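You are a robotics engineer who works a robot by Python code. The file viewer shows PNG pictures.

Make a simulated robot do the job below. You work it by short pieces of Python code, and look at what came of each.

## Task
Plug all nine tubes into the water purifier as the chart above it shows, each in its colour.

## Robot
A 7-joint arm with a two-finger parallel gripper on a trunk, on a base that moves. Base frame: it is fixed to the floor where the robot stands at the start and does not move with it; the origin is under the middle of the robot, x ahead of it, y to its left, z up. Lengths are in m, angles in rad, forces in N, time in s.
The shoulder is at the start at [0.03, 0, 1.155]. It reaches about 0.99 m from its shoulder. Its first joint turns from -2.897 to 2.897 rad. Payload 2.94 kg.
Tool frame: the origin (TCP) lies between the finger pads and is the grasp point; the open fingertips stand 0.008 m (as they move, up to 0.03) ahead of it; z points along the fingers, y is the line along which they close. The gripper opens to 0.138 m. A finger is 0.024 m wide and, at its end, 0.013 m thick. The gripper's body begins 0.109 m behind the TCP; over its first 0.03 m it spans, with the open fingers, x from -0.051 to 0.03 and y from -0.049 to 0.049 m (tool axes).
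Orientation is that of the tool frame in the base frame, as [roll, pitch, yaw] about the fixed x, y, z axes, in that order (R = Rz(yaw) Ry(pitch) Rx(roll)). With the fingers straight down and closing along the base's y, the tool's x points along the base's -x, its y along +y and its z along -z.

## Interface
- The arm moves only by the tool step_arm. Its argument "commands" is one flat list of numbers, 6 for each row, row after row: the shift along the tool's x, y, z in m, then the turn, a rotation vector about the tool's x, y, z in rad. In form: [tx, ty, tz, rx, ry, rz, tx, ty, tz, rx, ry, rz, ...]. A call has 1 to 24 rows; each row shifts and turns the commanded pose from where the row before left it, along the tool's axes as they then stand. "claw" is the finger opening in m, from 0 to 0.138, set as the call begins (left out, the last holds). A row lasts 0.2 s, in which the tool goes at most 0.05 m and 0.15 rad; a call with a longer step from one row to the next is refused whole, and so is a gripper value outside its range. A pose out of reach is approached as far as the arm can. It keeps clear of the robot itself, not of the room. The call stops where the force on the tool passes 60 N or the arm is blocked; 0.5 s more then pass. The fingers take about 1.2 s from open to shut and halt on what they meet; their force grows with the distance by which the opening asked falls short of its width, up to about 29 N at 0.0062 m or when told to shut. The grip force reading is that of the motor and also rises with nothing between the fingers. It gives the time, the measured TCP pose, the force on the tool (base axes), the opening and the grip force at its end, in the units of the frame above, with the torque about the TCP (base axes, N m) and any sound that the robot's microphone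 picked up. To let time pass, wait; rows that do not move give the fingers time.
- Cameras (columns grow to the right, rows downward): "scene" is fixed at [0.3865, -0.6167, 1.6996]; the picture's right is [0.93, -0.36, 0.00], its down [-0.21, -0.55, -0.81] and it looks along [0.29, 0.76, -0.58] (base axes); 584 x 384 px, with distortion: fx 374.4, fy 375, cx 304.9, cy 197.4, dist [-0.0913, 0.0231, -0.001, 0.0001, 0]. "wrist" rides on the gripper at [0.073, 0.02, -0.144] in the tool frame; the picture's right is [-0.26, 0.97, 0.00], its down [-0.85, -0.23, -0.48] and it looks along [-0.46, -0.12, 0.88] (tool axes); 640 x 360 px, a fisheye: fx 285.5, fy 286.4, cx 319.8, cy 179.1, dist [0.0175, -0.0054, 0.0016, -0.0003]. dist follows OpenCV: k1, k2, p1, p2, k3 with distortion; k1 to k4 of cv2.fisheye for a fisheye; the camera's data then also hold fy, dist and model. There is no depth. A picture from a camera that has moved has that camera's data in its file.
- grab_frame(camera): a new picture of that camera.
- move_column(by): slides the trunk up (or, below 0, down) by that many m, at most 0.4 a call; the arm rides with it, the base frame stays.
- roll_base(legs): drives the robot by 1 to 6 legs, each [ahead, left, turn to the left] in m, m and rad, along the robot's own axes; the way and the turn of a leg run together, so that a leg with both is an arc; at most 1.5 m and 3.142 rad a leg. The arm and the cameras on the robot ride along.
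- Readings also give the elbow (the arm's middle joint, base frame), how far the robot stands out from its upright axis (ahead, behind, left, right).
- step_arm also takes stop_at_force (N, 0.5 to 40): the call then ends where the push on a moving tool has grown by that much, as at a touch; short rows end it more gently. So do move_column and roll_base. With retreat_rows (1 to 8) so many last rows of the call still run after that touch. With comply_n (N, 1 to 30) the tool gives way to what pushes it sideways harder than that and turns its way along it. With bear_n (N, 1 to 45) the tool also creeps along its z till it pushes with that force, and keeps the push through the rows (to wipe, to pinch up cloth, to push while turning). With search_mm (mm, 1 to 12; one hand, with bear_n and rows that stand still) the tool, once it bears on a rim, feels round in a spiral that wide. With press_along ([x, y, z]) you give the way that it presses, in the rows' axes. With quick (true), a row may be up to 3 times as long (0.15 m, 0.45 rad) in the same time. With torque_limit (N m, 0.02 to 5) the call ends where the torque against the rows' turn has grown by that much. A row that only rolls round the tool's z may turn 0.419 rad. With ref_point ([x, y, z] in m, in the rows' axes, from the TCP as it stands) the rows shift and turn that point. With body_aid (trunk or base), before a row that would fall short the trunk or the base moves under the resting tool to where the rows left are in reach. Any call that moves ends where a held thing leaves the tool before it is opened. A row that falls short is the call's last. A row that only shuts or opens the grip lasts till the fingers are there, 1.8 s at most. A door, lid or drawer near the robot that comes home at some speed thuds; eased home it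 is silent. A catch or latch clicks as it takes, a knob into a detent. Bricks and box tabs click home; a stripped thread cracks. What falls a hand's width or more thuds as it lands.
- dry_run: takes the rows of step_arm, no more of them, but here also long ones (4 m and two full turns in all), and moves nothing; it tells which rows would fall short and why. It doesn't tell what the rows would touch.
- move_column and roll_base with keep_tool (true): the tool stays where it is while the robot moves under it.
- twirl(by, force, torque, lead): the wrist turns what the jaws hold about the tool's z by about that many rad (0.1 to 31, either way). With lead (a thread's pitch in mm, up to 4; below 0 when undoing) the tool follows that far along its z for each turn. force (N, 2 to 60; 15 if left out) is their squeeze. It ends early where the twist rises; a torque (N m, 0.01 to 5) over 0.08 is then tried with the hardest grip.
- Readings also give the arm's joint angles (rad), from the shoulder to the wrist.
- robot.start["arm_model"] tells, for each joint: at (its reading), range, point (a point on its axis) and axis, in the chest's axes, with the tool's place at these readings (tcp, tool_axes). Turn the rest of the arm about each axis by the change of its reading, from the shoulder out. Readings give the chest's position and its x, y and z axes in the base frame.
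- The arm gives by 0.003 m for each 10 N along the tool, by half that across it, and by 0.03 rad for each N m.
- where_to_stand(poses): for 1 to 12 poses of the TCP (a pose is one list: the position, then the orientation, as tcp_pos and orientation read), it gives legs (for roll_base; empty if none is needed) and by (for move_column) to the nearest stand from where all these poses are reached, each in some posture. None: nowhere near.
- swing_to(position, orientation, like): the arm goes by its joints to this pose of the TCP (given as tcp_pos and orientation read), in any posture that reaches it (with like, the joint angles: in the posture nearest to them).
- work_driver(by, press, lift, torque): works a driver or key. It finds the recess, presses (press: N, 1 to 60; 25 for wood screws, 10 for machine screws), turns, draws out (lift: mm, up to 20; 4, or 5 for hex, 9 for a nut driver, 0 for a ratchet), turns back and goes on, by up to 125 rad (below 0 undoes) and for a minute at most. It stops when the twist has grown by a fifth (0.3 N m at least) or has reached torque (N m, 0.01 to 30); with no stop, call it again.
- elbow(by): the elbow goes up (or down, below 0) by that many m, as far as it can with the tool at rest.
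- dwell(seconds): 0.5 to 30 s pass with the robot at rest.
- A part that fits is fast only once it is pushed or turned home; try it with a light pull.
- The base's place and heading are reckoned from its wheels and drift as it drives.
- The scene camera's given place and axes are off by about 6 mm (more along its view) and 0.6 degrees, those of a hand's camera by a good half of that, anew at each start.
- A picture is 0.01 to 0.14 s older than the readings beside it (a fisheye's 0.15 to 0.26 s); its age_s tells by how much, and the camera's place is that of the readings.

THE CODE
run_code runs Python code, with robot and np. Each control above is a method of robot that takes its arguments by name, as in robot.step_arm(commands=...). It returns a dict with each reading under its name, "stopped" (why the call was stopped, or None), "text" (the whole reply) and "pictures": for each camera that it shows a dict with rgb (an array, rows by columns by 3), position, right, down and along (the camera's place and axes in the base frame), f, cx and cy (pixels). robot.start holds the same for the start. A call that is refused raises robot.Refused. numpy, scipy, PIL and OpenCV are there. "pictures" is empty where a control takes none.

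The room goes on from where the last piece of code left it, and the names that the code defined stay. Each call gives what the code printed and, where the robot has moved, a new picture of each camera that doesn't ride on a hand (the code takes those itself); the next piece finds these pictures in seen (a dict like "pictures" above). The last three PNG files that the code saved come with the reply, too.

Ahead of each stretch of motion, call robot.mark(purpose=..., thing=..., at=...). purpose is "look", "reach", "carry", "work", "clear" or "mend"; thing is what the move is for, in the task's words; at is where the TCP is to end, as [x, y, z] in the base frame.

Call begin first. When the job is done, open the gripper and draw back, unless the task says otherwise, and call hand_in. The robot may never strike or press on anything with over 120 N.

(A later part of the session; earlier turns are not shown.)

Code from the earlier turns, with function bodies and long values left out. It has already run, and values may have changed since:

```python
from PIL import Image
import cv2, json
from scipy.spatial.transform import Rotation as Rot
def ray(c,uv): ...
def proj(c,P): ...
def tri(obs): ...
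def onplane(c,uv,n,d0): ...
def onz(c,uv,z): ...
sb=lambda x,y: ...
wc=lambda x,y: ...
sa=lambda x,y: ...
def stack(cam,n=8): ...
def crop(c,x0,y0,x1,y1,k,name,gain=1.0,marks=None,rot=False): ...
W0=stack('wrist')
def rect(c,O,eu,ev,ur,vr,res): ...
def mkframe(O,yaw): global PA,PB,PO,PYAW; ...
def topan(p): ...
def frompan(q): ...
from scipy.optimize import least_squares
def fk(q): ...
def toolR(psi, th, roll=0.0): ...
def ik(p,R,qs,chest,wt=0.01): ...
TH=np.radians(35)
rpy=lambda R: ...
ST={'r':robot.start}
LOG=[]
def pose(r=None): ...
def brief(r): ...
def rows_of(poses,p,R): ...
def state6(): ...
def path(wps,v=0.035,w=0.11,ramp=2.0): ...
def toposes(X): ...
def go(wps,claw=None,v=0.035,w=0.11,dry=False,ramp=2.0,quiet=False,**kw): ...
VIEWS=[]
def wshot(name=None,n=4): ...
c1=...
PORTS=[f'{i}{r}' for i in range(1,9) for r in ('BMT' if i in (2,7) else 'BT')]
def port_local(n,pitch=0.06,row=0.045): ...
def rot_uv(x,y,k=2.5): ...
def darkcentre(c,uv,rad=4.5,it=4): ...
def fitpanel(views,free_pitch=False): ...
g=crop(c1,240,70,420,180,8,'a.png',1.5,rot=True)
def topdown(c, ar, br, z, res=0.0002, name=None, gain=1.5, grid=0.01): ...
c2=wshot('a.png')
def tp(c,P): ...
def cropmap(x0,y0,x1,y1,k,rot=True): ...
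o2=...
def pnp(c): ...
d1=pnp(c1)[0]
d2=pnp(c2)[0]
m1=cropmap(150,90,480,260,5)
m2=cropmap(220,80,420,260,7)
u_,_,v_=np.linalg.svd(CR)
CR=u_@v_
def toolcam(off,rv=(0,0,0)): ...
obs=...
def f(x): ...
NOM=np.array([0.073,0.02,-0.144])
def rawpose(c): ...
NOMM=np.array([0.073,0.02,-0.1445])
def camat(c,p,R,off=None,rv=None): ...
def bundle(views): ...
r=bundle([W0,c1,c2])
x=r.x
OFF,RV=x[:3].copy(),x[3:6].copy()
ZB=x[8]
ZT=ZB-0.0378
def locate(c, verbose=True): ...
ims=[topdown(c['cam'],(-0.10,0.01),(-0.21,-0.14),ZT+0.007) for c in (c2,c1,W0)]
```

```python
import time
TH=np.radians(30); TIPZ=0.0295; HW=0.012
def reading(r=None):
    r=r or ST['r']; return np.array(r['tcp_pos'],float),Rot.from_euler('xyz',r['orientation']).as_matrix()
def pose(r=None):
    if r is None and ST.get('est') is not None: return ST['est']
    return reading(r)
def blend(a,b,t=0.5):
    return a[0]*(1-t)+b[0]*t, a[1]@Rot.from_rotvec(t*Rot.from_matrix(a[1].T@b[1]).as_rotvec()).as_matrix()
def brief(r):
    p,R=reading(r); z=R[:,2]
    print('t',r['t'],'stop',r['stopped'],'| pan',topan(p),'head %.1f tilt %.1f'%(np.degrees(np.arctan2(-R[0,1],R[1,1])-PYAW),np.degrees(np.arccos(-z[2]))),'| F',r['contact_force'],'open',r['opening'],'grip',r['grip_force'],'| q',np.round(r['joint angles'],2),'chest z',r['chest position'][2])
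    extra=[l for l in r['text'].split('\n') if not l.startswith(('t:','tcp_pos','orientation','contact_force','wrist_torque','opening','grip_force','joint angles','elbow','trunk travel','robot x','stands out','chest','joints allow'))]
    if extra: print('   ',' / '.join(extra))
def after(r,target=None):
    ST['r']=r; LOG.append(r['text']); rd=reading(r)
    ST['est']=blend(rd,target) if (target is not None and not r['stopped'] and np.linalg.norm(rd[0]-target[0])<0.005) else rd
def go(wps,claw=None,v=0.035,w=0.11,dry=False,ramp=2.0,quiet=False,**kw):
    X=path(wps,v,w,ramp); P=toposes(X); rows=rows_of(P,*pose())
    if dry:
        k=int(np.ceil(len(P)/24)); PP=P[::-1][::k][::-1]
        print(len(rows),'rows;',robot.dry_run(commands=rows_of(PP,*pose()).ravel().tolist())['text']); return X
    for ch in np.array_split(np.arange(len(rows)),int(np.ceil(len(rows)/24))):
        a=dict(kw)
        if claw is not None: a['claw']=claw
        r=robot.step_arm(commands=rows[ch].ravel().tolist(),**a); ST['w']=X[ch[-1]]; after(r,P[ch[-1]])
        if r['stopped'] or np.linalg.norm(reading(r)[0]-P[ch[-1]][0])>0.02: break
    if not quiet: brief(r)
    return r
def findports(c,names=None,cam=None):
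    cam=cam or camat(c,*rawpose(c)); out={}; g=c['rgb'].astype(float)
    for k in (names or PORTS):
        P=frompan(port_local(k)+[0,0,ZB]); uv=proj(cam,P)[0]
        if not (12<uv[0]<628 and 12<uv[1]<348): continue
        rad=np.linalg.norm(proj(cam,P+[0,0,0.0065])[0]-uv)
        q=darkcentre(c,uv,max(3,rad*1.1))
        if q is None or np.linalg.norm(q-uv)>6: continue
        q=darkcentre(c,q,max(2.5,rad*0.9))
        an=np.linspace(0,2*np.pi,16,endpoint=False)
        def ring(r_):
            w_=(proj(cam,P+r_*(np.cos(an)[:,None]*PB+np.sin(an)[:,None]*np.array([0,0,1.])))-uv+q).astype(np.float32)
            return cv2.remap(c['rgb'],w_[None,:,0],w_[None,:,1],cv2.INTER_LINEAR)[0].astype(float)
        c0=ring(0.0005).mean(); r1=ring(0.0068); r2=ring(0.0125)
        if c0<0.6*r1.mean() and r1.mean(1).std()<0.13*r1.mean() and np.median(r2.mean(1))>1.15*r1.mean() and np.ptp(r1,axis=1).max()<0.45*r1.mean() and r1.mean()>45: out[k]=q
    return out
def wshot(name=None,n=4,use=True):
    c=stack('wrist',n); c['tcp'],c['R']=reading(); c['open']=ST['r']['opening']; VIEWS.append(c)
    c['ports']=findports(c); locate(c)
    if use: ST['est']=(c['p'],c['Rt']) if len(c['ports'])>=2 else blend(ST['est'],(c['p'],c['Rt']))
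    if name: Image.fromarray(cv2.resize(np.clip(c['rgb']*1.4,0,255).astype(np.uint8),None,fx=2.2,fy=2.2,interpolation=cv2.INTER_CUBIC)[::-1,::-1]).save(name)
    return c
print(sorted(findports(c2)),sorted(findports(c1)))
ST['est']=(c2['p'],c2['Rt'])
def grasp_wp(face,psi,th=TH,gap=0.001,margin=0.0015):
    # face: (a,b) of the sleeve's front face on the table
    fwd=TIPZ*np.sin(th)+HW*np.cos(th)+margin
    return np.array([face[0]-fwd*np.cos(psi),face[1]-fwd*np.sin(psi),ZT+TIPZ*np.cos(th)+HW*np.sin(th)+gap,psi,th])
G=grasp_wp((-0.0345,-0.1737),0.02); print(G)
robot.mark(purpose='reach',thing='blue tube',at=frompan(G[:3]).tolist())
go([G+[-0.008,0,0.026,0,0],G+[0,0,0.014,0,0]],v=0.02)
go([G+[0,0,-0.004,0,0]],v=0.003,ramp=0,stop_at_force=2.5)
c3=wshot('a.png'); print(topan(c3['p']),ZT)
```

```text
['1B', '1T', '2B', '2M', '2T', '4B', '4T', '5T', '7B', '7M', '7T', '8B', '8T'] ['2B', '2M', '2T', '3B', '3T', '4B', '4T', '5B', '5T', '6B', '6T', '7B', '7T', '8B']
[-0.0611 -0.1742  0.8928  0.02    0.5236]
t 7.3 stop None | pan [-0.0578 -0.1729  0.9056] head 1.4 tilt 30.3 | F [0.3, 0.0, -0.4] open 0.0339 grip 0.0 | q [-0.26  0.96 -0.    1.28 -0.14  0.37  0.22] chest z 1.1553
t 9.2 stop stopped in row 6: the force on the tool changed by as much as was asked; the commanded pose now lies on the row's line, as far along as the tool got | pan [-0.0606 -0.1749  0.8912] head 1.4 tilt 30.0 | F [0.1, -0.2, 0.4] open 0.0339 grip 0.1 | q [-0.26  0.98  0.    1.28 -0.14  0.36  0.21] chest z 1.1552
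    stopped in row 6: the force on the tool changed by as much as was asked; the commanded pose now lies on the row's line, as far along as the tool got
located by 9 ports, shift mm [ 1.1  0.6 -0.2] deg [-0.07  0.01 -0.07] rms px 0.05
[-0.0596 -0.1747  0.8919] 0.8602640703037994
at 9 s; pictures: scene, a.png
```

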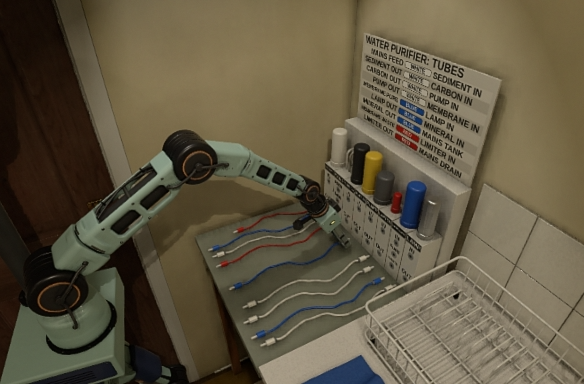

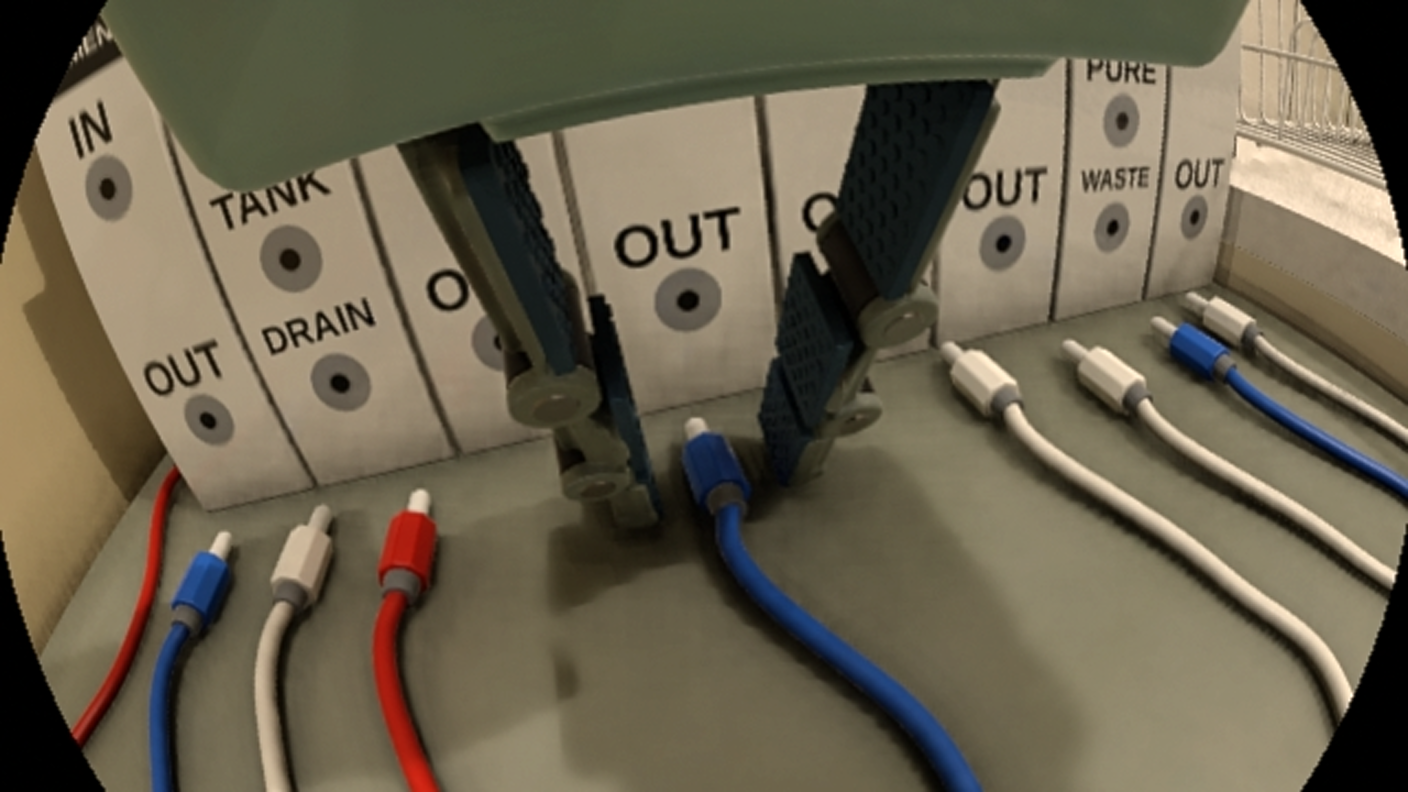

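```python
PL=dict(stem=0.016,rs=0.0032,sl=0.022,R=0.0074,col=0.005,rc=0.005)
def plug_parts(face,ax):
    ax=np.array(ax,float); ax/=np.linalg.norm(ax); u=np.cross([0,0,1.],ax); u/=np.linalg.norm(u); v=np.cross(ax,u)
    an=np.linspace(0,2*np.pi,24,endpoint=False); C=np.cos(an)[:,None]*u+np.sin(an)[:,None]*v
    ring=lambda s,r:face+s*ax+r*C
    return [np.vstack([ring(0,PL['rs']),ring(PL['stem']-0.0015,PL['rs']),ring(PL['stem'],PL['rs']*0.65)]),np.vstack([ring(0,PL['R']),ring(-PL['sl'],PL['R'])]),np.vstack([ring(-PL['sl'],PL['rc']),ring(-PL['sl']-PL['col'],PL['rc'])])]
def overlay(c,plugs,name=None,half=45,k=9,gain=1.7,extra=None,cam=None):
    cam=cam or c['cam']; ctr=proj(cam,plugs[0][0]-0.004*np.array(plugs[0][1]))[0]
    x0=int(np.clip(ctr[0]-half,0,c['rgb'].shape[1]-2*half)); y0=int(np.clip(ctr[1]-half,0,c['rgb'].shape[0]-2*half))
    im=cv2.resize(np.clip(c['rgb'][y0:y0+2*half,x0:x0+2*half]*gain,0,255).astype(np.uint8),None,fx=k,fy=k,interpolation=cv2.INTER_CUBIC); raw=im.copy()
    T=lambda P:((proj(cam,P)-[x0,y0]+.5)*k-.5)
    for face,ax in plugs:
        for P,col in zip(plug_parts(np.array(face),ax),[(255,0,255),(0,255,0),(255,255,0)]):
            h=cv2.convexHull(T(P).astype(np.float32)); cv2.polylines(im,[np.round(h*4).astype(np.int32)],True,col,1,cv2.LINE_AA,2)
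    if extra is not None:
        for q in T(extra): cv2.drawMarker(im,(int(round(q[0])),int(round(q[1]))),(0,255,255),cv2.MARKER_CROSS,9,1)
    out=np.hstack([raw[::-1,::-1],im[::-1,::-1]])
    if name: Image.fromarray(out).save(name)
    return out
def hv(psi,pit=0.): return np.cos(pit)*(np.cos(psi)*PA+np.sin(psi)*PB)+np.sin(pit)*np.array([0,0,1.])
def contour_score(c,cam,face,ax,img,k=3):
    parts=[proj(cam,P) for P in plug_parts(face,ax)]; hulls=[cv2.convexHull(p.astype(np.float32))[:,0] for p in parts]
    cp=np.array(cam['position']); order=np.argsort([np.linalg.norm(face+s*ax-cp) for s in (0.008,-0.011,-0.0245)])
    tot=0
    for j,i in enumerate(order):
        h=hulls[i].astype(float); h=np.vstack([h,h[:1]]); d=np.r_[0,np.cumsum(np.linalg.norm(np.diff(h,axis=0),axis=1))]
        s=np.linspace(0,d[-1],60,endpoint=False); P=np.c_[np.interp(s,d,h[:,0]),np.interp(s,d,h[:,1])]
        t=np.roll(P,-1,0)-np.roll(P,1,0); t/=np.linalg.norm(t,axis=1)[:,None]; n=np.c_[t[:,1],-t[:,0]]
        wv=np.ones(60)
        for i2 in order[:j]:
            wv*=np.clip([-cv2.pointPolygonTest(hulls[i2],(float(x),float(y)),True) for x,y in P],0,1)
        smp=lambda Q:cv2.remap(img,((Q[None,:,0]+.5)*k-.5).astype(np.float32),((Q[None,:,1]+.5)*k-.5).astype(np.float32),cv2.INTER_LINEAR)[0]
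        g_=np.linalg.norm(smp(P+0.8*n)-smp(P-0.8*n),axis=1)
        tot+=(wv*np.minimum(g_,2.0+0.3*g_)).sum()*d[-1]/60
    return tot
from scipy.optimize import minimize
def prep(c):
    if 'img' not in c: c['img']=cv2.GaussianBlur(cv2.resize(np.sqrt(c['rgb'].astype(np.float32)),None,fx=3,fy=3,interpolation=cv2.INTER_CUBIC),(0,0),1.2)
    return c['img']
def fit_table(c,face,psi,rng=0.003,dpsi=0.12,z=None,cam=None):
    cam=cam or c['cam']; img=prep(c); z=ZT+0.007 if z is None else z
    f=lambda x:-contour_score(c,cam,frompan([face[0]+x[0]*1e-3,face[1]+x[1]*1e-3,z]),hv(psi+x[2]*0.04),img)
    g1=np.arange(-rng*1e3,rng*1e3+.1,1.5); cands=sorted((f([a,b,p]),a,b,p) for a in g1 for b in g1 for p in np.arange(-dpsi,dpsi+.01,0.12)/0.04)[:3]
    best=min((minimize(f,np.array(x[1:]),method='Nelder-Mead',options=dict(initial_simplex=np.array(x[1:])+np.vstack([np.zeros(3),np.eye(3)]),xatol=0.05,fatol=0.05)) for x in cands),key=lambda r:r.fun)
    x=best.x; return np.array([face[0]+x[0]*1e-3,face[1]+x[1]*1e-3,z]),psi+x[2]*0.04,-best.fun
ims=[]
for c,face,psi in [(c3,(-0.0345,-0.1737),0.0),(c3,(-0.041,-0.083),0.0),(c3,(-0.024,-0.268),0.0),(c2,(-0.0345,-0.1737),0.0)]:
    F,ps,sc=fit_table(c,face,psi); print(F,np.degrees(ps),sc); ims.append(overlay(c,[(frompan(F),hv(ps))],half=35,k=6))
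Image.fromarray(np.vstack([np.hstack(ims[:2]),np.hstack(ims[2:])])).save('a.png')
```

```text
[-0.0384 -0.1735  0.8673] 1.3631197708539813 373.5313489823973
[-0.0443 -0.0841  0.8673] 0.6949649653606691 403.59758398615
[-0.0282 -0.2678  0.8673] -1.5201841544997887 375.9557962294365
[-0.0388 -0.1737  0.8673] 1.5921282083737696 272.69551003898164
at 9 s; pictures: a.png
```

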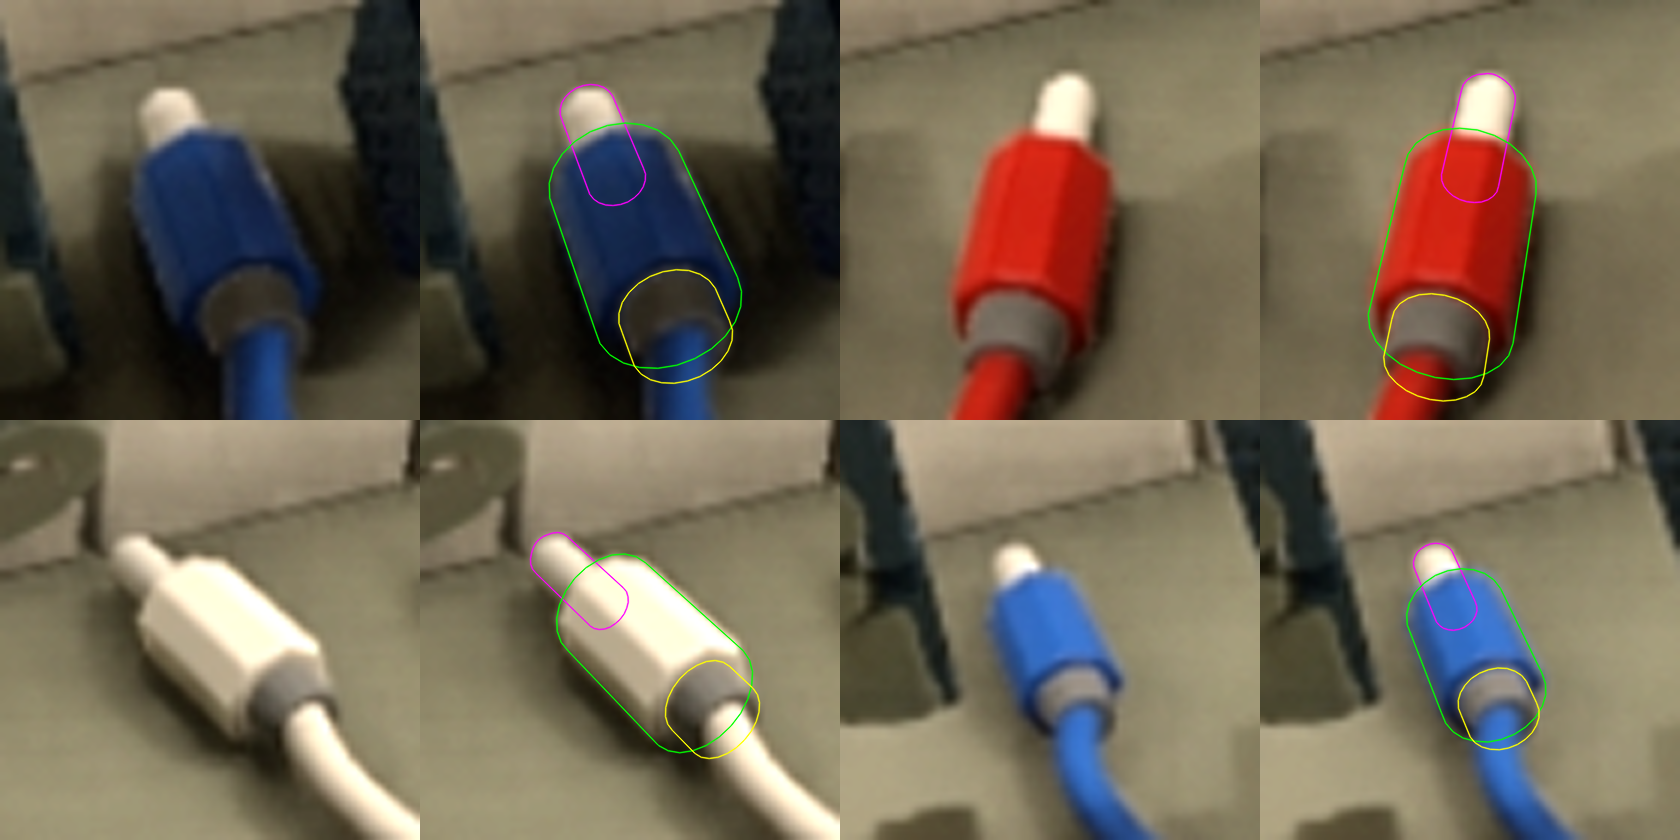

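```python
pl0=[(-0.0385,-0.1735,0.02),(-0.0443,-0.0841,0.01),(-0.0282,-0.2678,-0.02)]
def tot(x):
    PL.update(stem=0.016+x[0]*1e-3,sl=0.022+x[1]*1e-3,R=0.007+x[2]*3e-4,col=0.004+x[3]*1e-3)
    return -sum(contour_score(c,c['cam'],frompan([a+x[5+2*i]*1e-3,b+x[6+2*i]*1e-3,ZT+0.007+x[4]*1e-3]),hv(p),prep(c)) for c in (c1,c2,c3) for i,(a,b,p) in enumerate(pl0))
r=minimize(tot,np.zeros(11),method='Powell',options=dict(xtol=0.05,ftol=1e-4),bounds=[(-2.5,2.5)]*11); tot(r.x); print(r.x,PL)
ims=[overlay(c,[(frompan([a+r.x[5+2*i]*1e-3,b+r.x[6+2*i]*1e-3,ZT+0.007+r.x[4]*1e-3]),hv(p))],half=35,k=6) for c in (c3,W0) for i,(a,b,p) in enumerate(pl0[:2])]
Image.fromarray(np.vstack([np.hstack(ims[:2]),np.hstack(ims[2:])])).save('a.png')
```

```text
[ 1.7305 -1.5864  1.3076  2.4593 -1.4311  0.6304 -0.3477  0.903   1.0113  1.2103 -1.6087] {'stem': np.float64(0.017730497943585888), 'rs': 0.0032, 'sl': np.float64(0.02041360060027305), 'R': np.float64(0.007392290857037624), 'col': np.float64(0.00645926699810365), 'rc': 0.005}
at 9 s; pictures: a.png
```

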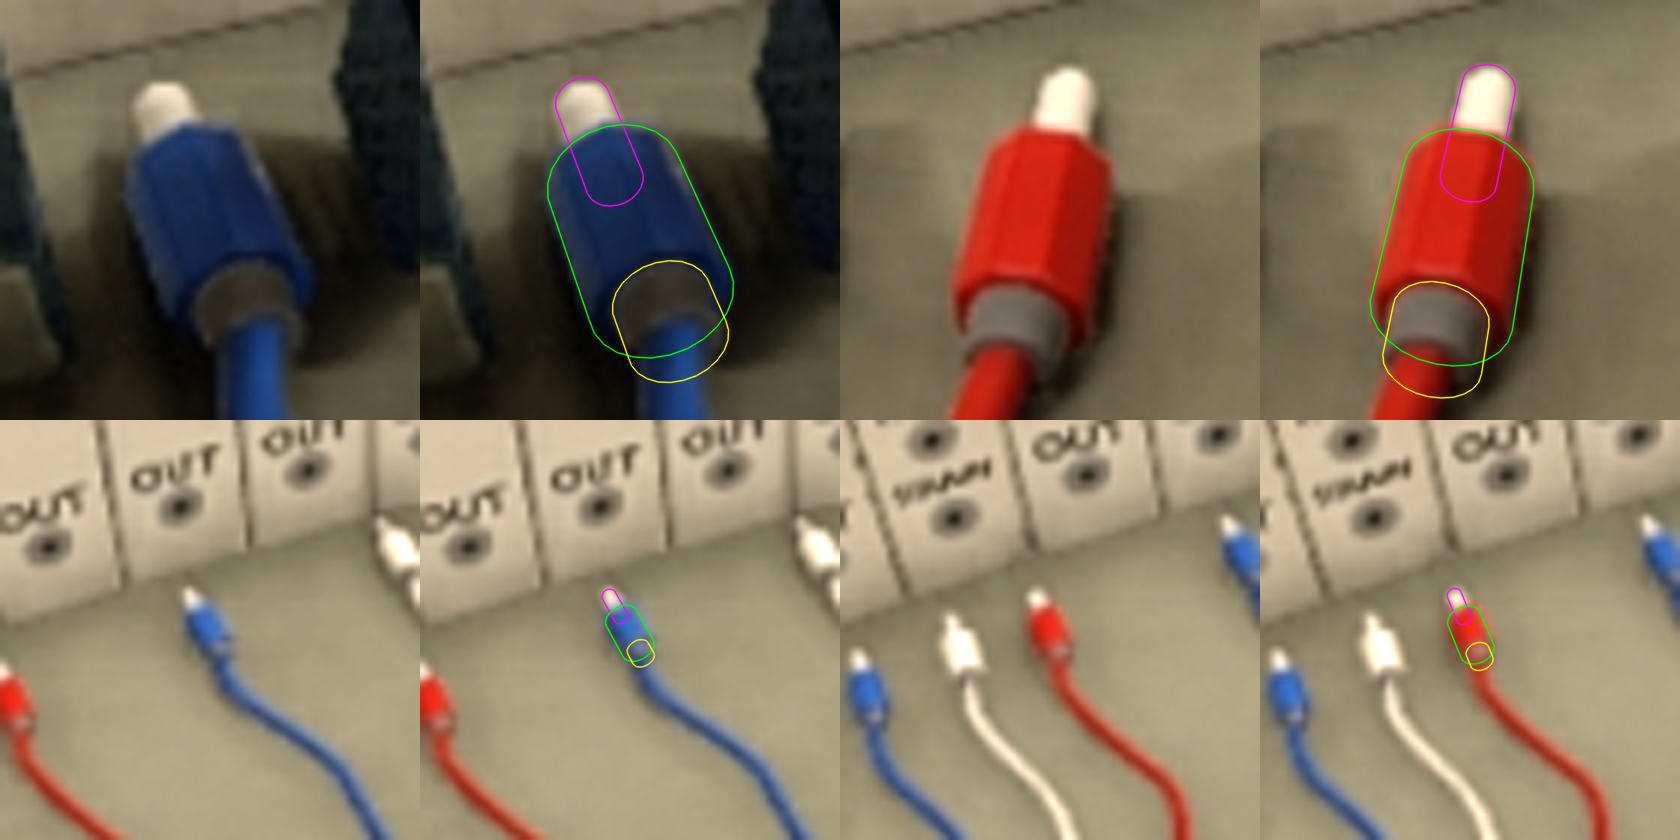

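```python
PL.update(stem=0.016,sl=0.022,R=0.0071,col=0.004); AXZ=0.0067
F,ps,sc=fit_table(c3,(-0.037,-0.1735),0.02,z=ZT+AXZ); print(F,np.degrees(ps))
def shift(d,rot=None,n=1,still=0,**kw):
    # straight shift d (panel axes) in n rows, then still rows
    p,R=pose(); D=d[0]*PA+d[1]*PB+np.array([0,0,d[2]])
    rows=[np.r_[R.T@D/n,0,0,0]]*n+[np.zeros(6)]*still
    r=robot.step_arm(commands=np.array(rows).ravel().tolist(),**kw); after(r,(p+D,R)); brief(r); return r
def hold_from(face,ax):
    p,R=pose(); ft=R.T@(face-p); at=R.T@ax; ft[1]=0; at[1]=0; ST['face']=ft; ST['ax']=at/np.linalg.norm(at); print('in hand',ft,'plug pitch in hand %.1f'%np.degrees(np.arctan2(at[2],-at[0])))
def port_wp(name,gap,roll=0.):
    # tool pose that puts the stem's tip 'gap' before the port, with the plug level
    th=np.arctan2(ST['ax'][2],-ST['ax'][0]); psi=-np.arcsin(ST['ax'][1]); R=toolR(PYAW+psi,th,roll)
    tip=frompan(port_local(name)+[-gap,0,ZB]); p=tip-R@(ST['face']+PL['stem']*ST['ax'])
    return np.r_[topan(p),psi,th,roll]
G=grasp_wp(F[:2],ps,gap=0.0012,margin=0.001)
shift(G[:3]-topan(pose()[0]),still=1,claw=0.0)
c4=wshot(); hold_from(frompan(F),hv(ps))
robot.mark(purpose='carry',thing='blue tube to MINERAL OUT',at=frompan(port_wp('4B',0)[:3]).tolist())
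P1=port_wp('4B',0.008); print(P1)
go([(G[0]+0.001,G[1]-0.002,G[2]+0.018,0.01,TH),P1],v=0.015)
c5=wshot('a.png')
def held(c): return c['p']+c['Rt']@ST['face'],c['Rt']@ST['ax']
Image.fromarray(np.vstack([overlay(c,[held(c)],half=40,k=8) for c in (c4,c5)])).save('b.png')
```

```text
[-0.0381 -0.1735  0.867 ] 1.4543918848446495
t 9.8 stop None | pan [-0.0654 -0.1734  0.893 ] head 1.4 tilt 30.0 | F [-1.0, 0.5, 1.0] open 0.0147 grip 21.9 | q [-0.26  0.97 -0.    1.31 -0.14  0.34  0.22] chest z 1.1553
located by 10 ports, shift mm [ 0.5 -0.4 -0.8] deg [-0.1   0.03 -0.08] rms px 0.06
in hand [-0.01    0.      0.0349] plug pitch in hand 29.9
[-0.0501 -0.18    0.9233 -0.      0.5224  0.    ]
t 11.2 stop None | pan [-0.0522 -0.1793  0.9233] head 0.2 tilt 30.0 | F [0.0, 0.1, 0.1] open 0.0147 grip 28.5 | q [-0.26  0.95 -0.    1.24 -0.13  0.43  0.22] chest z 1.1553
located by 12 ports, shift mm [ 0.4  0.1 -0.3] deg [ 0.06 -0.02  0.02] rms px 0.19
at 11 s; pictures: scene, a.png, b.png
```

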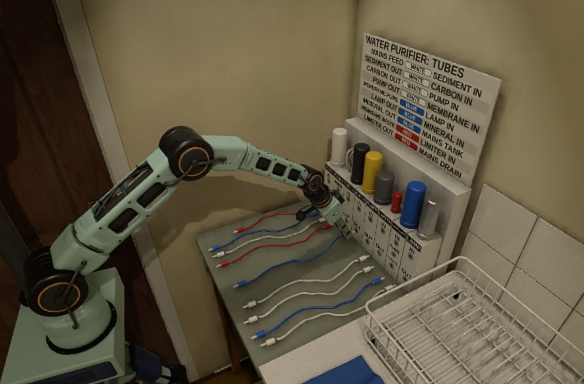

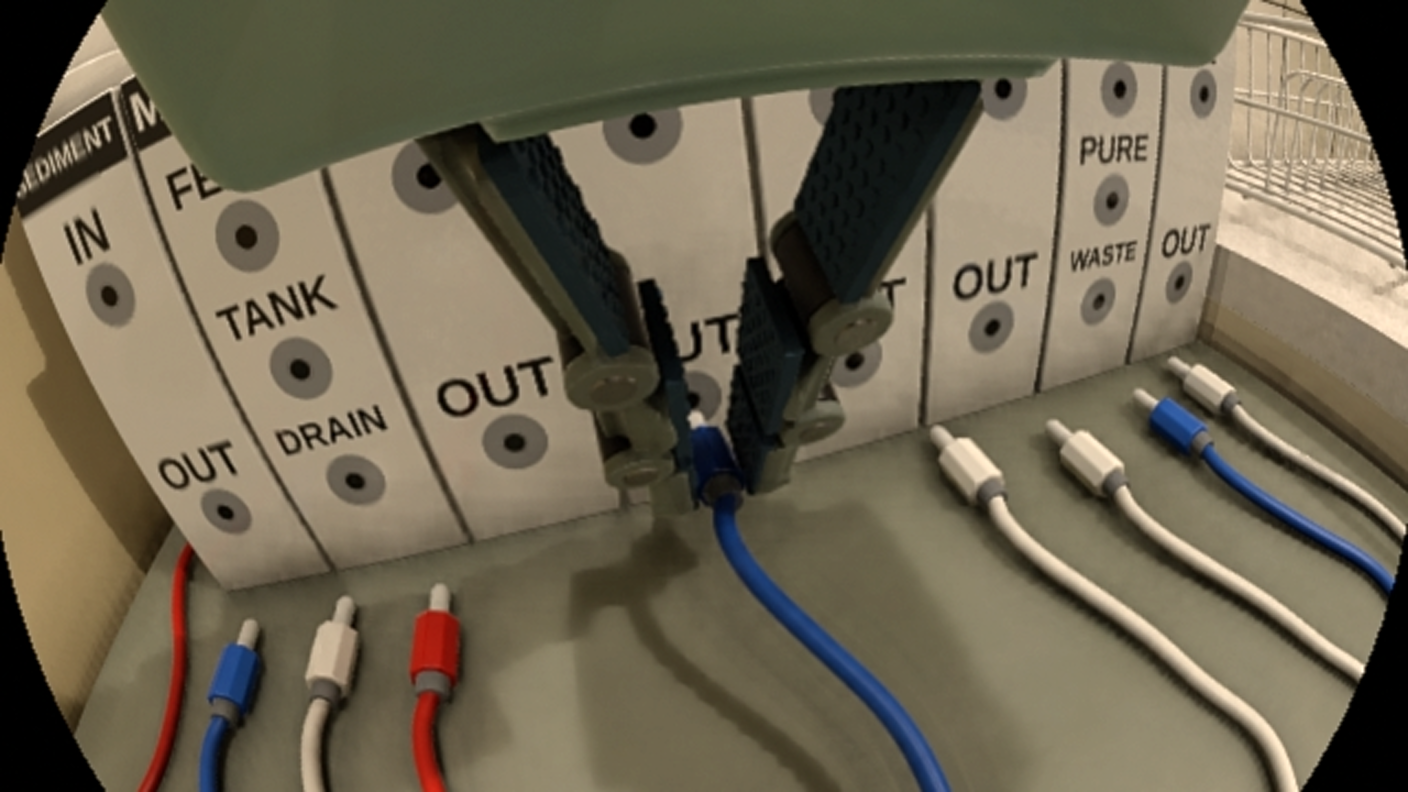

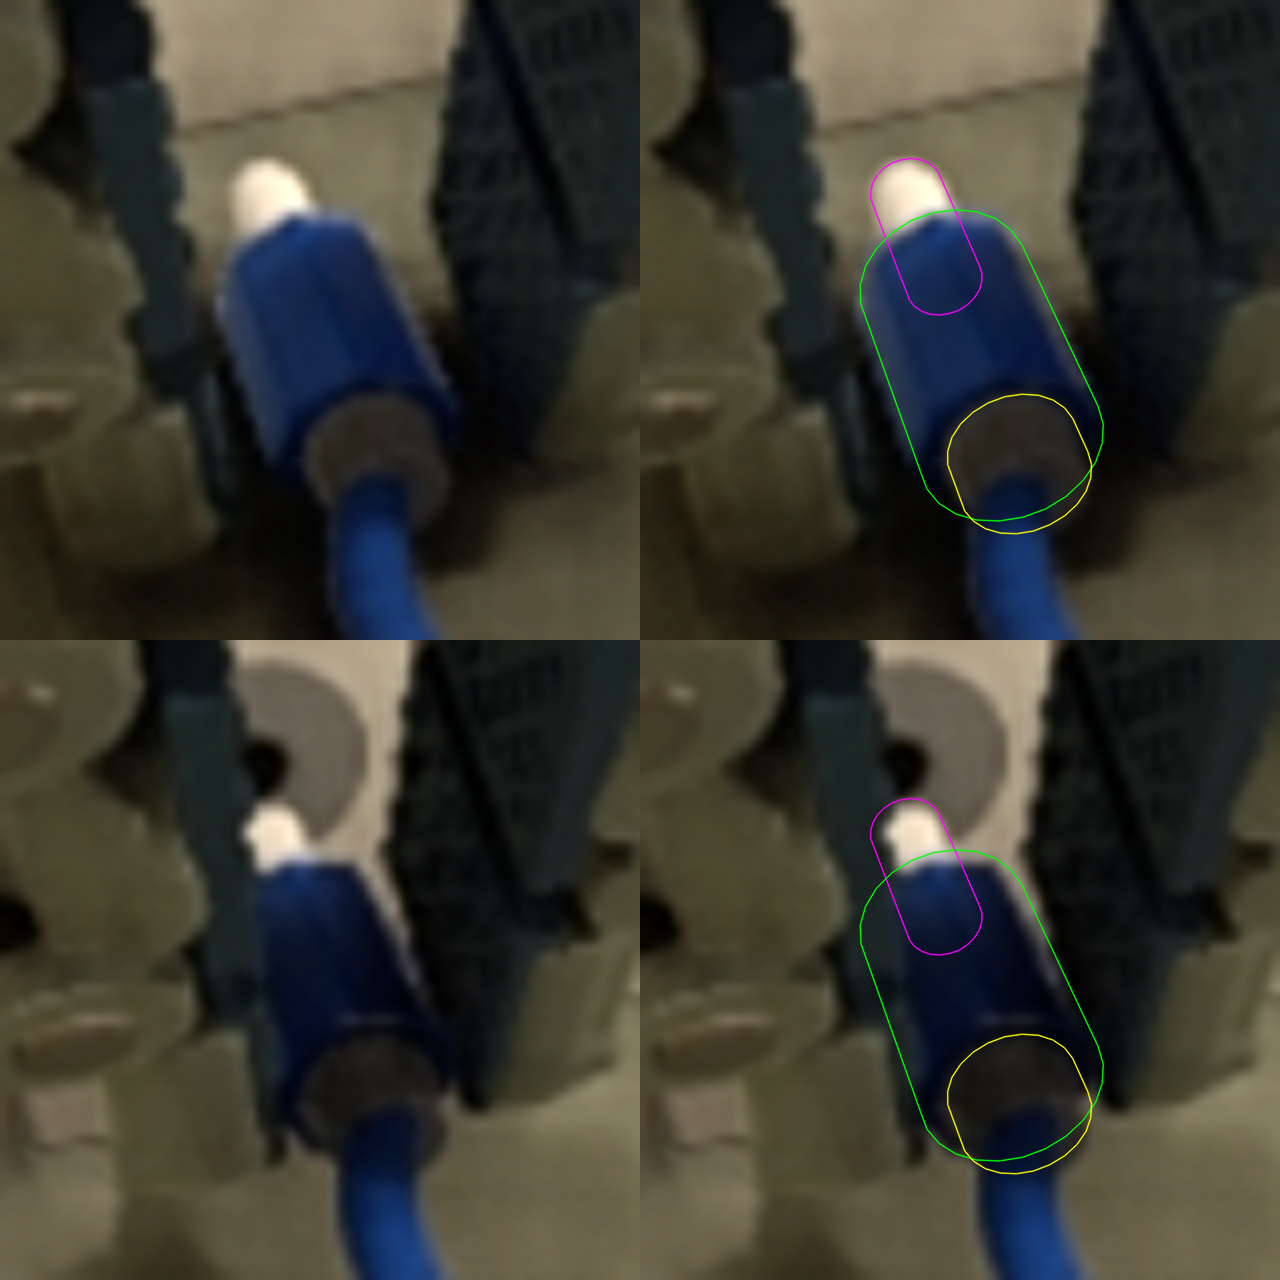

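```python
def tip_now(c=None):
    p,R=pose(); return topan(p+R@(ST['face']+PL['stem']*ST['ax']))
def err(name): return tip_now()-(port_local(name)+[0,0,ZB])
print('tip rel. port mm',err('4B')*1000)
robot.mark(purpose='work',thing='blue tube into MINERAL OUT',at=frompan(port_wp('4B',-0.016)[:3]).tolist())
def push(name,depth=0.019,F=12,step=0.004,**kw):
    p,R=pose(); e=err(name); pts=[]; 
    a0=e[0]; n=int(np.ceil((depth-a0)/step))
    for i in range(1,n+1):
        a=a0+(depth-a0)*i/n; pts.append((p+(a-a0)*PA-e[1]*PB-np.array([0,0,e[2]]),R))
    r=robot.step_arm(commands=rows_of(pts,p,R).ravel().tolist(),stop_at_force=F,**kw); after(r,pts[-1]); brief(r); print('tip rel. port mm',err(name)*1000,'torque',r['wrist_torque']); return r
r=push('4B')
c=wshot('a.png'); print('tip rel. port mm',err('4B')*1000); overlay(c,[held(c)],'b.png',half=40,k=8);
```

```text
tip rel. port mm [-9.4971  0.9145  0.5682]
t 13.4 stop stopped in row 8: the force on the tool changed by as much as was asked; the commanded pose now lies on the row's line, as far along as the tool got | pan [-0.0289 -0.1803  0.9248] head 0.1 tilt 29.9 | F [4.6, 1.4, -0.8] open 0.0147 grip 28.6 | q [-0.25  1.01  0.01  1.11 -0.13  0.5   0.21] chest z 1.1548
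    heard: snap / stopped in row 8: the force on the tool changed by as much as was asked; the commanded pose now lies on the row's line, as far along as the tool got
tip rel. port mm [13.2291 -0.2936  1.508 ] torque [0.02, -0.05, 0.05]
located by 16 ports, shift mm [ 0.8  0.4 -0.7] deg [ 0.11 -0.1  -0.08] rms px 0.19
tip rel. port mm [13.5795 -0.124   1.1068]
at 13 s; pictures: scene, a.png, b.png
```

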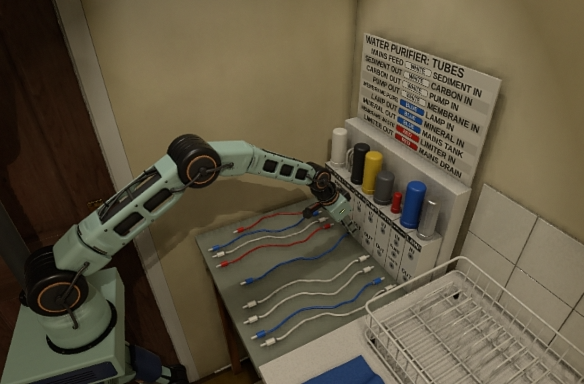

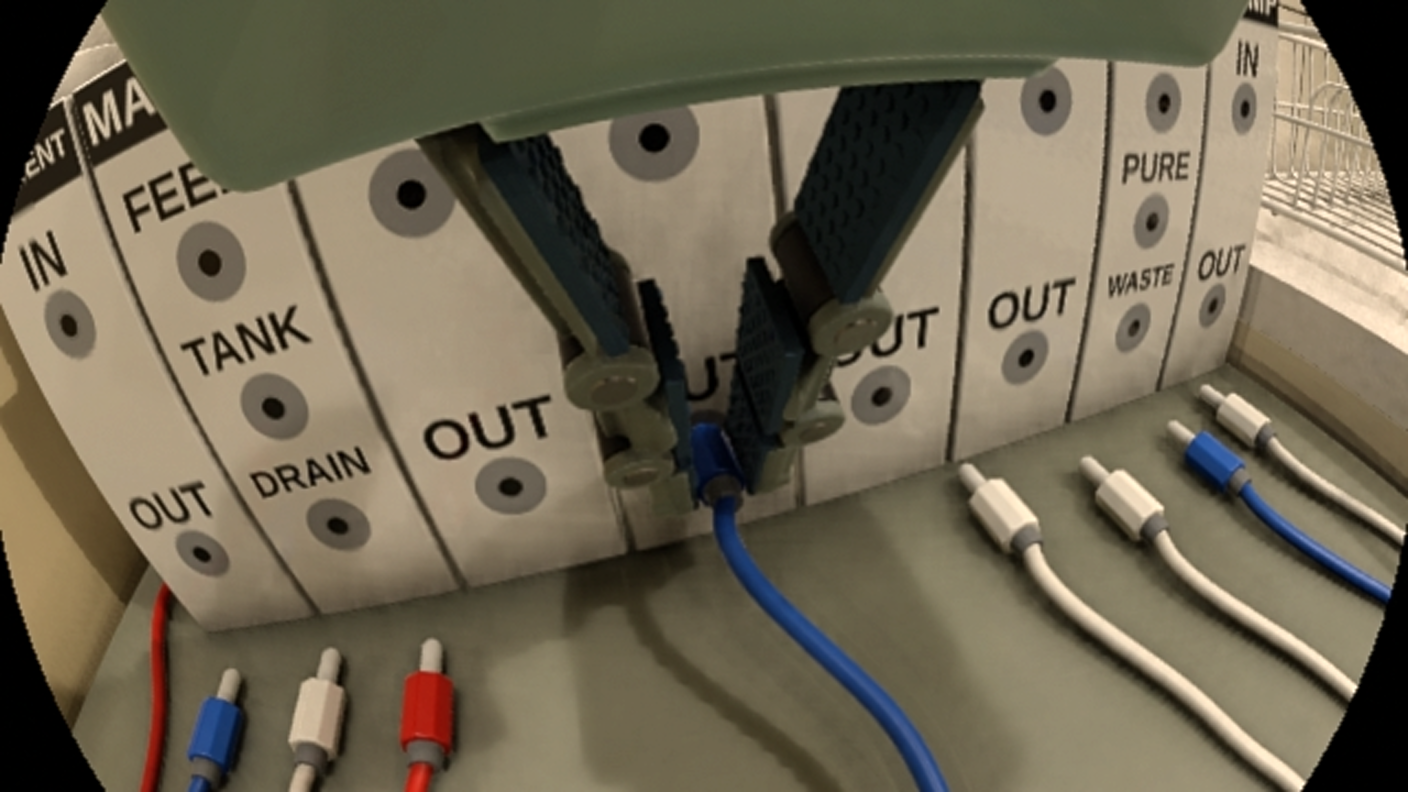

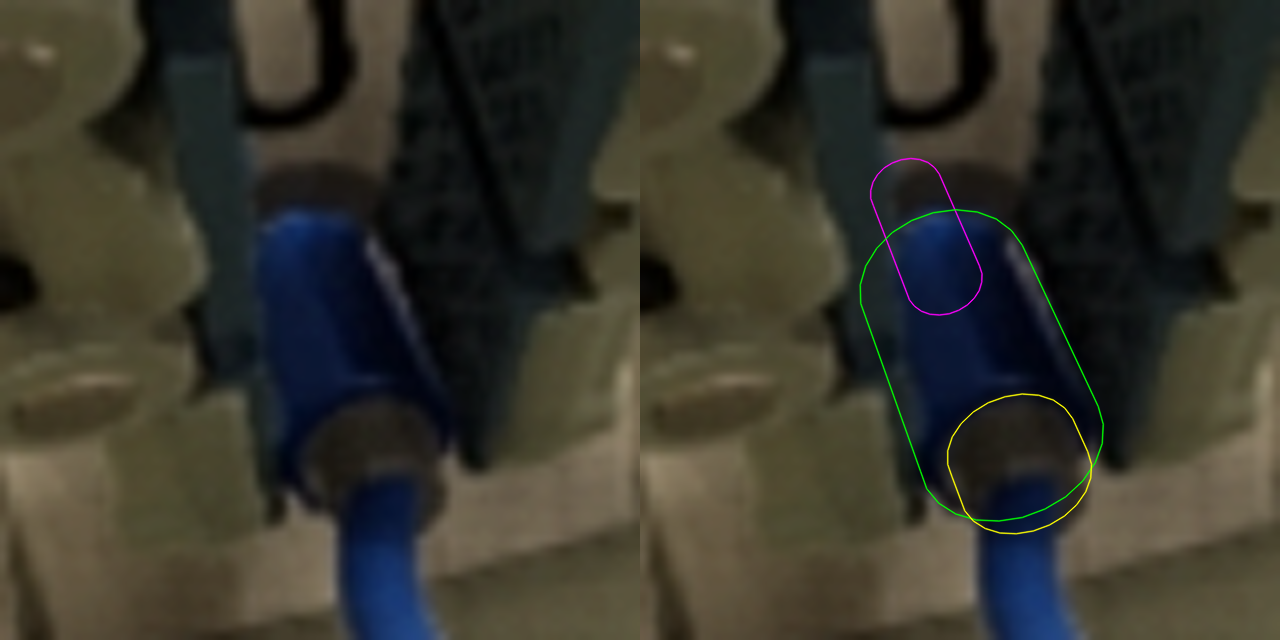

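```python
def go(wps,claw=None,v=0.035,w=0.11,dry=False,ramp=2.0,quiet=False,wait=0,**kw):
    X=path(wps,v,w,ramp); P=toposes(X)
    if dry:
        k=int(np.ceil(len(P)/24)); PP=P[::-1][::k][::-1]
        print(len(P),'rows;',robot.dry_run(commands=rows_of(PP,*pose()).ravel().tolist())['text']); return X
    rows=rows_of(P,*pose())
    if wait: rows=np.vstack([np.zeros((wait,6)),rows]); P=[pose()]*wait+P; X=np.vstack([X[:1]]*wait+[X])
    for ch in np.array_split(np.arange(len(rows)),int(np.ceil(len(rows)/24))):
        a=dict(kw)
        if claw is not None: a['claw']=claw
        r=robot.step_arm(commands=rows[ch].ravel().tolist(),**a); ST['w']=X[ch[-1]]; after(r,P[ch[-1]])
        if r['stopped'] or np.linalg.norm(reading(r)[0]-P[ch[-1]][0])>0.02: break
    if not quiet: brief(r)
    return r
cl=c
FAR={}
for k,(a,b) in {'B1':(-0.043,-0.002),'W1':(-0.041,-0.046),'R2':(-0.044,-0.084),'W2':(-0.028,-0.268),'W3':(-0.042,-0.312),'B3':(-0.042,-0.362),'W4':(-0.03,-0.402)}.items():
    F,ps,sc=fit_table(c2,(a,b),0,rng=0.0045,z=ZT+AXZ); FAR[k]=(F,ps); print(k,F,np.degrees(ps).round(1),round(sc))
def hover_wp(G,d=0.018):
    return G+np.r_[-d*0.3*np.cos(G[3]),-d*0.3*np.sin(G[3]),d,0,0]
def look_plug(face,psi,name='a.png',rng=0.003,dpsi=0.12):
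    c=wshot(); F,ps,sc=fit_table(c,face,psi,rng=rng,dpsi=dpsi,z=ZT+AXZ); print('plug',F,'heading %.1f'%np.degrees(ps),'score',round(sc))
    show(c,[(frompan(F),hv(ps))],name); return F,ps
def show(c,plugs,name='a.png',extra=None):
    big=cv2.resize(np.clip(c['rgb']*1.5,0,255).astype(np.uint8),None,fx=1.5,fy=1.5,interpolation=cv2.INTER_CUBIC)[::-1,::-1]
    o=overlay(c,plugs,half=40,k=6,extra=extra,gain=2.0); Image.fromarray(np.vstack([big,o])).save(name)
def out_wps(back=0.02,up=0.022):
    s=state6(); return [s+[-back,0,up,0,0,0]]
F,ps=FAR['W2']; G=grasp_wp(F[:2],ps,gap=0.0012,margin=0.001)
robot.mark(purpose='reach',thing='white tube',at=frompan(G[:3]).tolist())
go(out_wps()+[(-0.065,-0.24,0.94,0,TH),hover_wp(G)],claw=0.032,wait=1,v=0.025)
F,ps=look_plug(F[:2],ps)
```

```text
B1 [-0.0449 -0.0034  0.867 ] 0.5 285
W1 [-0.0402 -0.0455  0.867 ] -0.0 306
R2 [-0.0444 -0.0837  0.867 ] 0.5 333
W2 [-0.0276 -0.269   0.867 ] -1.3 268
W3 [-0.0437 -0.3133  0.867 ] -0.9 274
B3 [-0.0447 -0.3645  0.867 ] -1.4 234
W4 [-0.0315 -0.4036  0.867 ] -1.8 257
t 16.2 stop None | pan [-0.0626 -0.2677  0.9099] head -1.6 tilt 30.1 | F [0.8, 0.0, 0.3] open 0.0318 grip 0.0 | q [-0.07  0.93  0.06  1.33 -0.11  0.36  0.09] chest z 1.1549
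located by 7 ports, shift mm [-1.1  2.2  2.8] deg [-0.2   0.   -0.44] rms px 0.06
plug [-0.0279 -0.2689  0.867 ] heading -0.4 score 335
at 16 s; pictures: scene, a.png
```

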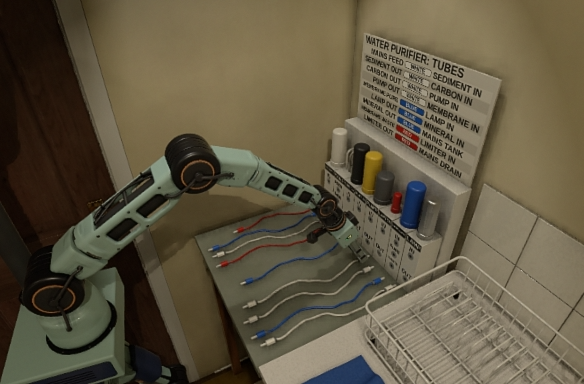

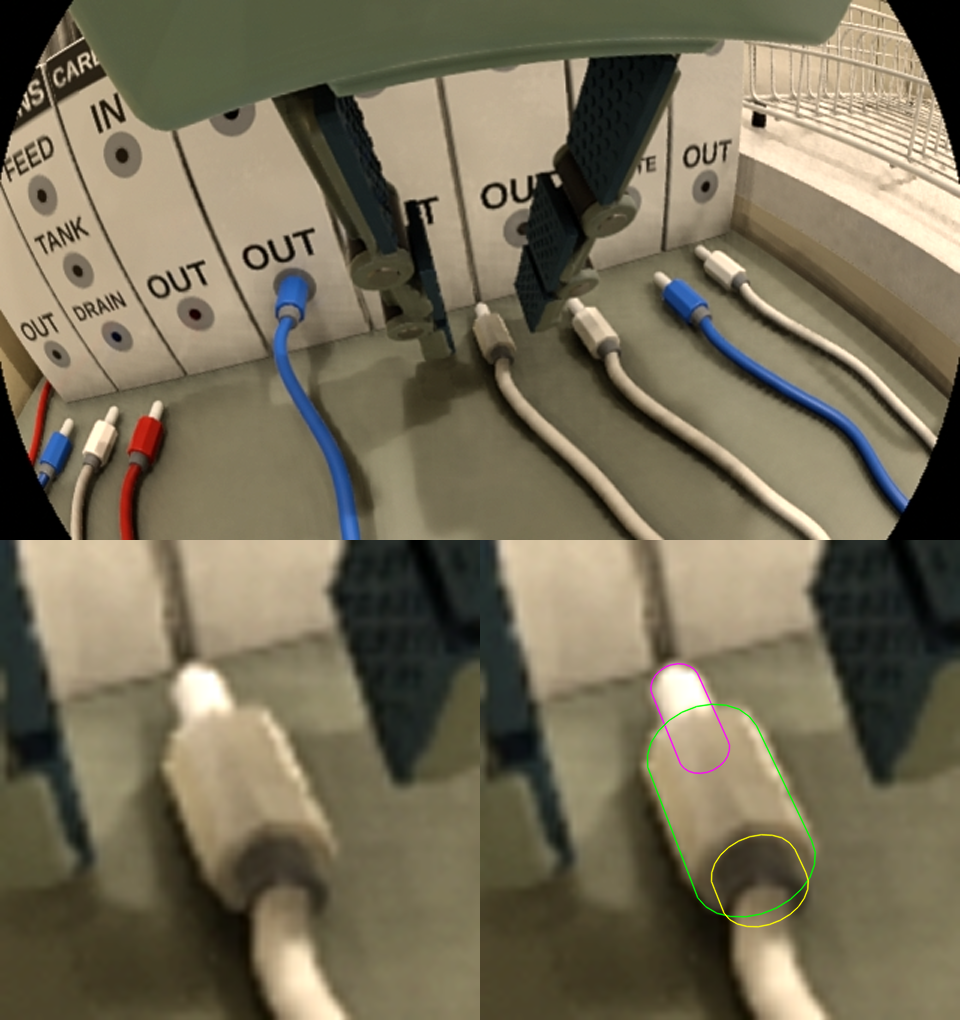

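```python
ST['est']=blend(reading(),toposes([ST['w']])[0])
def go(wps,claw=None,v=0.035,w=0.11,dry=False,ramp=2.0,quiet=False,wait=0,still=0,**kw):
    X=path(wps,v,w,ramp); P=toposes(X)
    if dry:
        k=int(np.ceil(len(P)/24)); PP=P[::-1][::k][::-1]
        print(len(P),'rows;',robot.dry_run(commands=rows_of(PP,*pose()).ravel().tolist())['text']); return X
    rows=rows_of(P,*pose())
    if wait: rows=np.vstack([np.zeros((wait,6)),rows]); P=[pose()]*wait+P; X=np.vstack([X[:1]]*wait+[X])
    if still: rows=np.vstack([rows,np.zeros((still,6))]); P=P+[P[-1]]*still; X=np.vstack([X]+[X[-1:]]*still)
    for ch in np.array_split(np.arange(len(rows)),int(np.ceil(len(rows)/24))):
        a=dict(kw)
        if claw is not None: a['claw']=claw
        r=robot.step_arm(commands=rows[ch].ravel().tolist(),**a); ST['w']=X[ch[-1]]; after(r,P[ch[-1]])
        if r['stopped'] or np.linalg.norm(reading(r)[0]-P[ch[-1]][0])>0.02: break
    if not quiet: brief(r)
    return r
def contour_score(c,cam,face,ax,img,k=3,mask=None):
    parts=[proj(cam,P) for P in plug_parts(face,ax)]; hulls=[cv2.convexHull(p.astype(np.float32))[:,0] for p in parts]
    cp=np.array(cam['position']); order=np.argsort([np.linalg.norm(face+s*ax-cp) for s in (0.008,-0.011,-0.0245)])
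    tot=0
    for j,i in enumerate(order):
        h=hulls[i].astype(float); h=np.vstack([h,h[:1]]); d=np.r_[0,np.cumsum(np.linalg.norm(np.diff(h,axis=0),axis=1))]
        s=np.linspace(0,d[-1],60,endpoint=False); P=np.c_[np.interp(s,d,h[:,0]),np.interp(s,d,h[:,1])]
        t=np.roll(P,-1,0)-np.roll(P,1,0); t/=np.linalg.norm(t,axis=1)[:,None]; n=np.c_[t[:,1],-t[:,0]]
        wv=np.ones(60)
        for H in [hulls[i2] for i2 in order[:j]]+([mask] if mask is not None else []):
            wv*=np.clip([-cv2.pointPolygonTest(H,(float(x),float(y)),True) for x,y in P],0,1)
        smp=lambda Q:cv2.remap(img,((Q[None,:,0]+.5)*k-.5).astype(np.float32),((Q[None,:,1]+.5)*k-.5).astype(np.float32),cv2.INTER_LINEAR)[0]
        g_=np.linalg.norm(smp(P+0.8*n)-smp(P-0.8*n),axis=1)
        tot+=(wv*np.minimum(g_,2.0+0.3*g_)).sum()*d[-1]/60
    return tot
def fit_hand(c,name='a.png',port=None,use=True):
    cam=c['cam']; img=prep(c); p,R=c['p'],c['Rt']; f0,a0=ST['face'],ST['ax']; up=np.cross(a0,[0,1,0.])
    mask=cv2.convexHull(proj(cam,p+np.array([(-0.012,0.0062,-0.03),(-0.012,0.0062,0.0295),(0.012,0.0062,0.0295),(0.012,0.03,0.0295),(0.012,0.03,-0.03)])@R.T).astype(np.float32))[:,0]
    def mod(x):
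        ax=a0+up*x[2]*0.04+np.array([0,x[3]*0.04,0]); ax/=np.linalg.norm(ax)
        return f0-0.016*a0+up*x[0]*1e-3+a0*x[4]*1e-3+np.array([0,x[1]*1e-3,0])+0.016*ax,ax
    def f(x):
        fa,ax=mod(x); return -contour_score(c,cam,p+R@fa,R@ax,img,mask=mask)+1.5*x[0]**2+10*x[1]**2+2*x[2]**2+6*x[3]**2+4*x[4]**2
    cands=sorted((f([a,0,b,0,0]),a,b) for a in np.arange(-3,3.1,0.75) for b in np.arange(-4,4.1,1))[:3]
    best=min((minimize(f,[a,0,b,0,0],method='Nelder-Mead',options=dict(initial_simplex=np.array([a,0,b,0,0])+np.vstack([np.zeros(5),0.5*np.eye(5)]),xatol=0.05,fatol=0.05)) for _,a,b in cands),key=lambda r:r.fun)
    fa,ax=mod(best.x); x=best.x
    print('in-hand change: up %.1f side %.1f mm, pitch %.1f yaw %.1f deg, along %.1f; score %d; tip moved mm'%(x[0],x[1],x[2]*2.3,x[3]*2.3,x[4],-best.fun),(1000*np.array([PA,PB,[0,0,1]])@R@(fa+0.016*ax-f0-0.016*a0)).round(1))
    if use: ST['face'],ST['ax']=fa,ax
    show(c,[(p+R@fa,R@ax)],name,extra=None if port is None else [frompan(port_local(port)+[0,0,ZB])])
    if port: print('tip rel. port mm',err(port)*1000)
def take(F,ps,th=TH,gap=0.0012):
    G=grasp_wp(F[:2],ps,th,gap=gap,margin=0.001); r=go([G],v=0.012,ramp=1.0); hold_from(frompan(F),hv(ps)); return G
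G=take(F,ps)
P1=port_wp('5B',0.008)
robot.mark(purpose='carry',thing='white tube to PUMP OUT',at=frompan(P1[:3]).tolist())
go([(G[0]-0.001,G[1]+0.004,G[2]+0.016,0,TH),P1],claw=0.0,wait=2,v=0.018,still=1)
c=wshot(); fit_hand(c,port='5B')
```

```text
t 17.3 stop None | pan [-0.053 -0.269  0.894] head -0.7 tilt 30.0 | F [1.2, 0.9, 0.7] open 0.0318 grip 0.1 | q [-0.07  0.99  0.07  1.27 -0.12  0.36  0.07] chest z 1.155
in hand [-0.0089  0.      0.0358] plug pitch in hand 30.0
t 19.4 stop None | pan [-0.0473 -0.2393  0.9231] head -0.2 tilt 29.7 | F [-0.5, -0.3, -0.3] open 0.0153 grip 28.9 | q [-0.13  0.95  0.05  1.24 -0.12  0.43  0.11] chest z 1.155
located by 10 ports, shift mm [-1.5 -4.2  0.3] deg [-0.04 -0.05  0.04] rms px 0.07
in-hand change: up 0.1 side 0.1 mm, pitch -0.2 yaw -1.0 deg, along -0.4; score 287; tip moved mm [-0.4 -0.4  0. ]
tip rel. port mm [-8.5136 -3.3201 -0.7902]
at 19 s; pictures: scene, a.png
```

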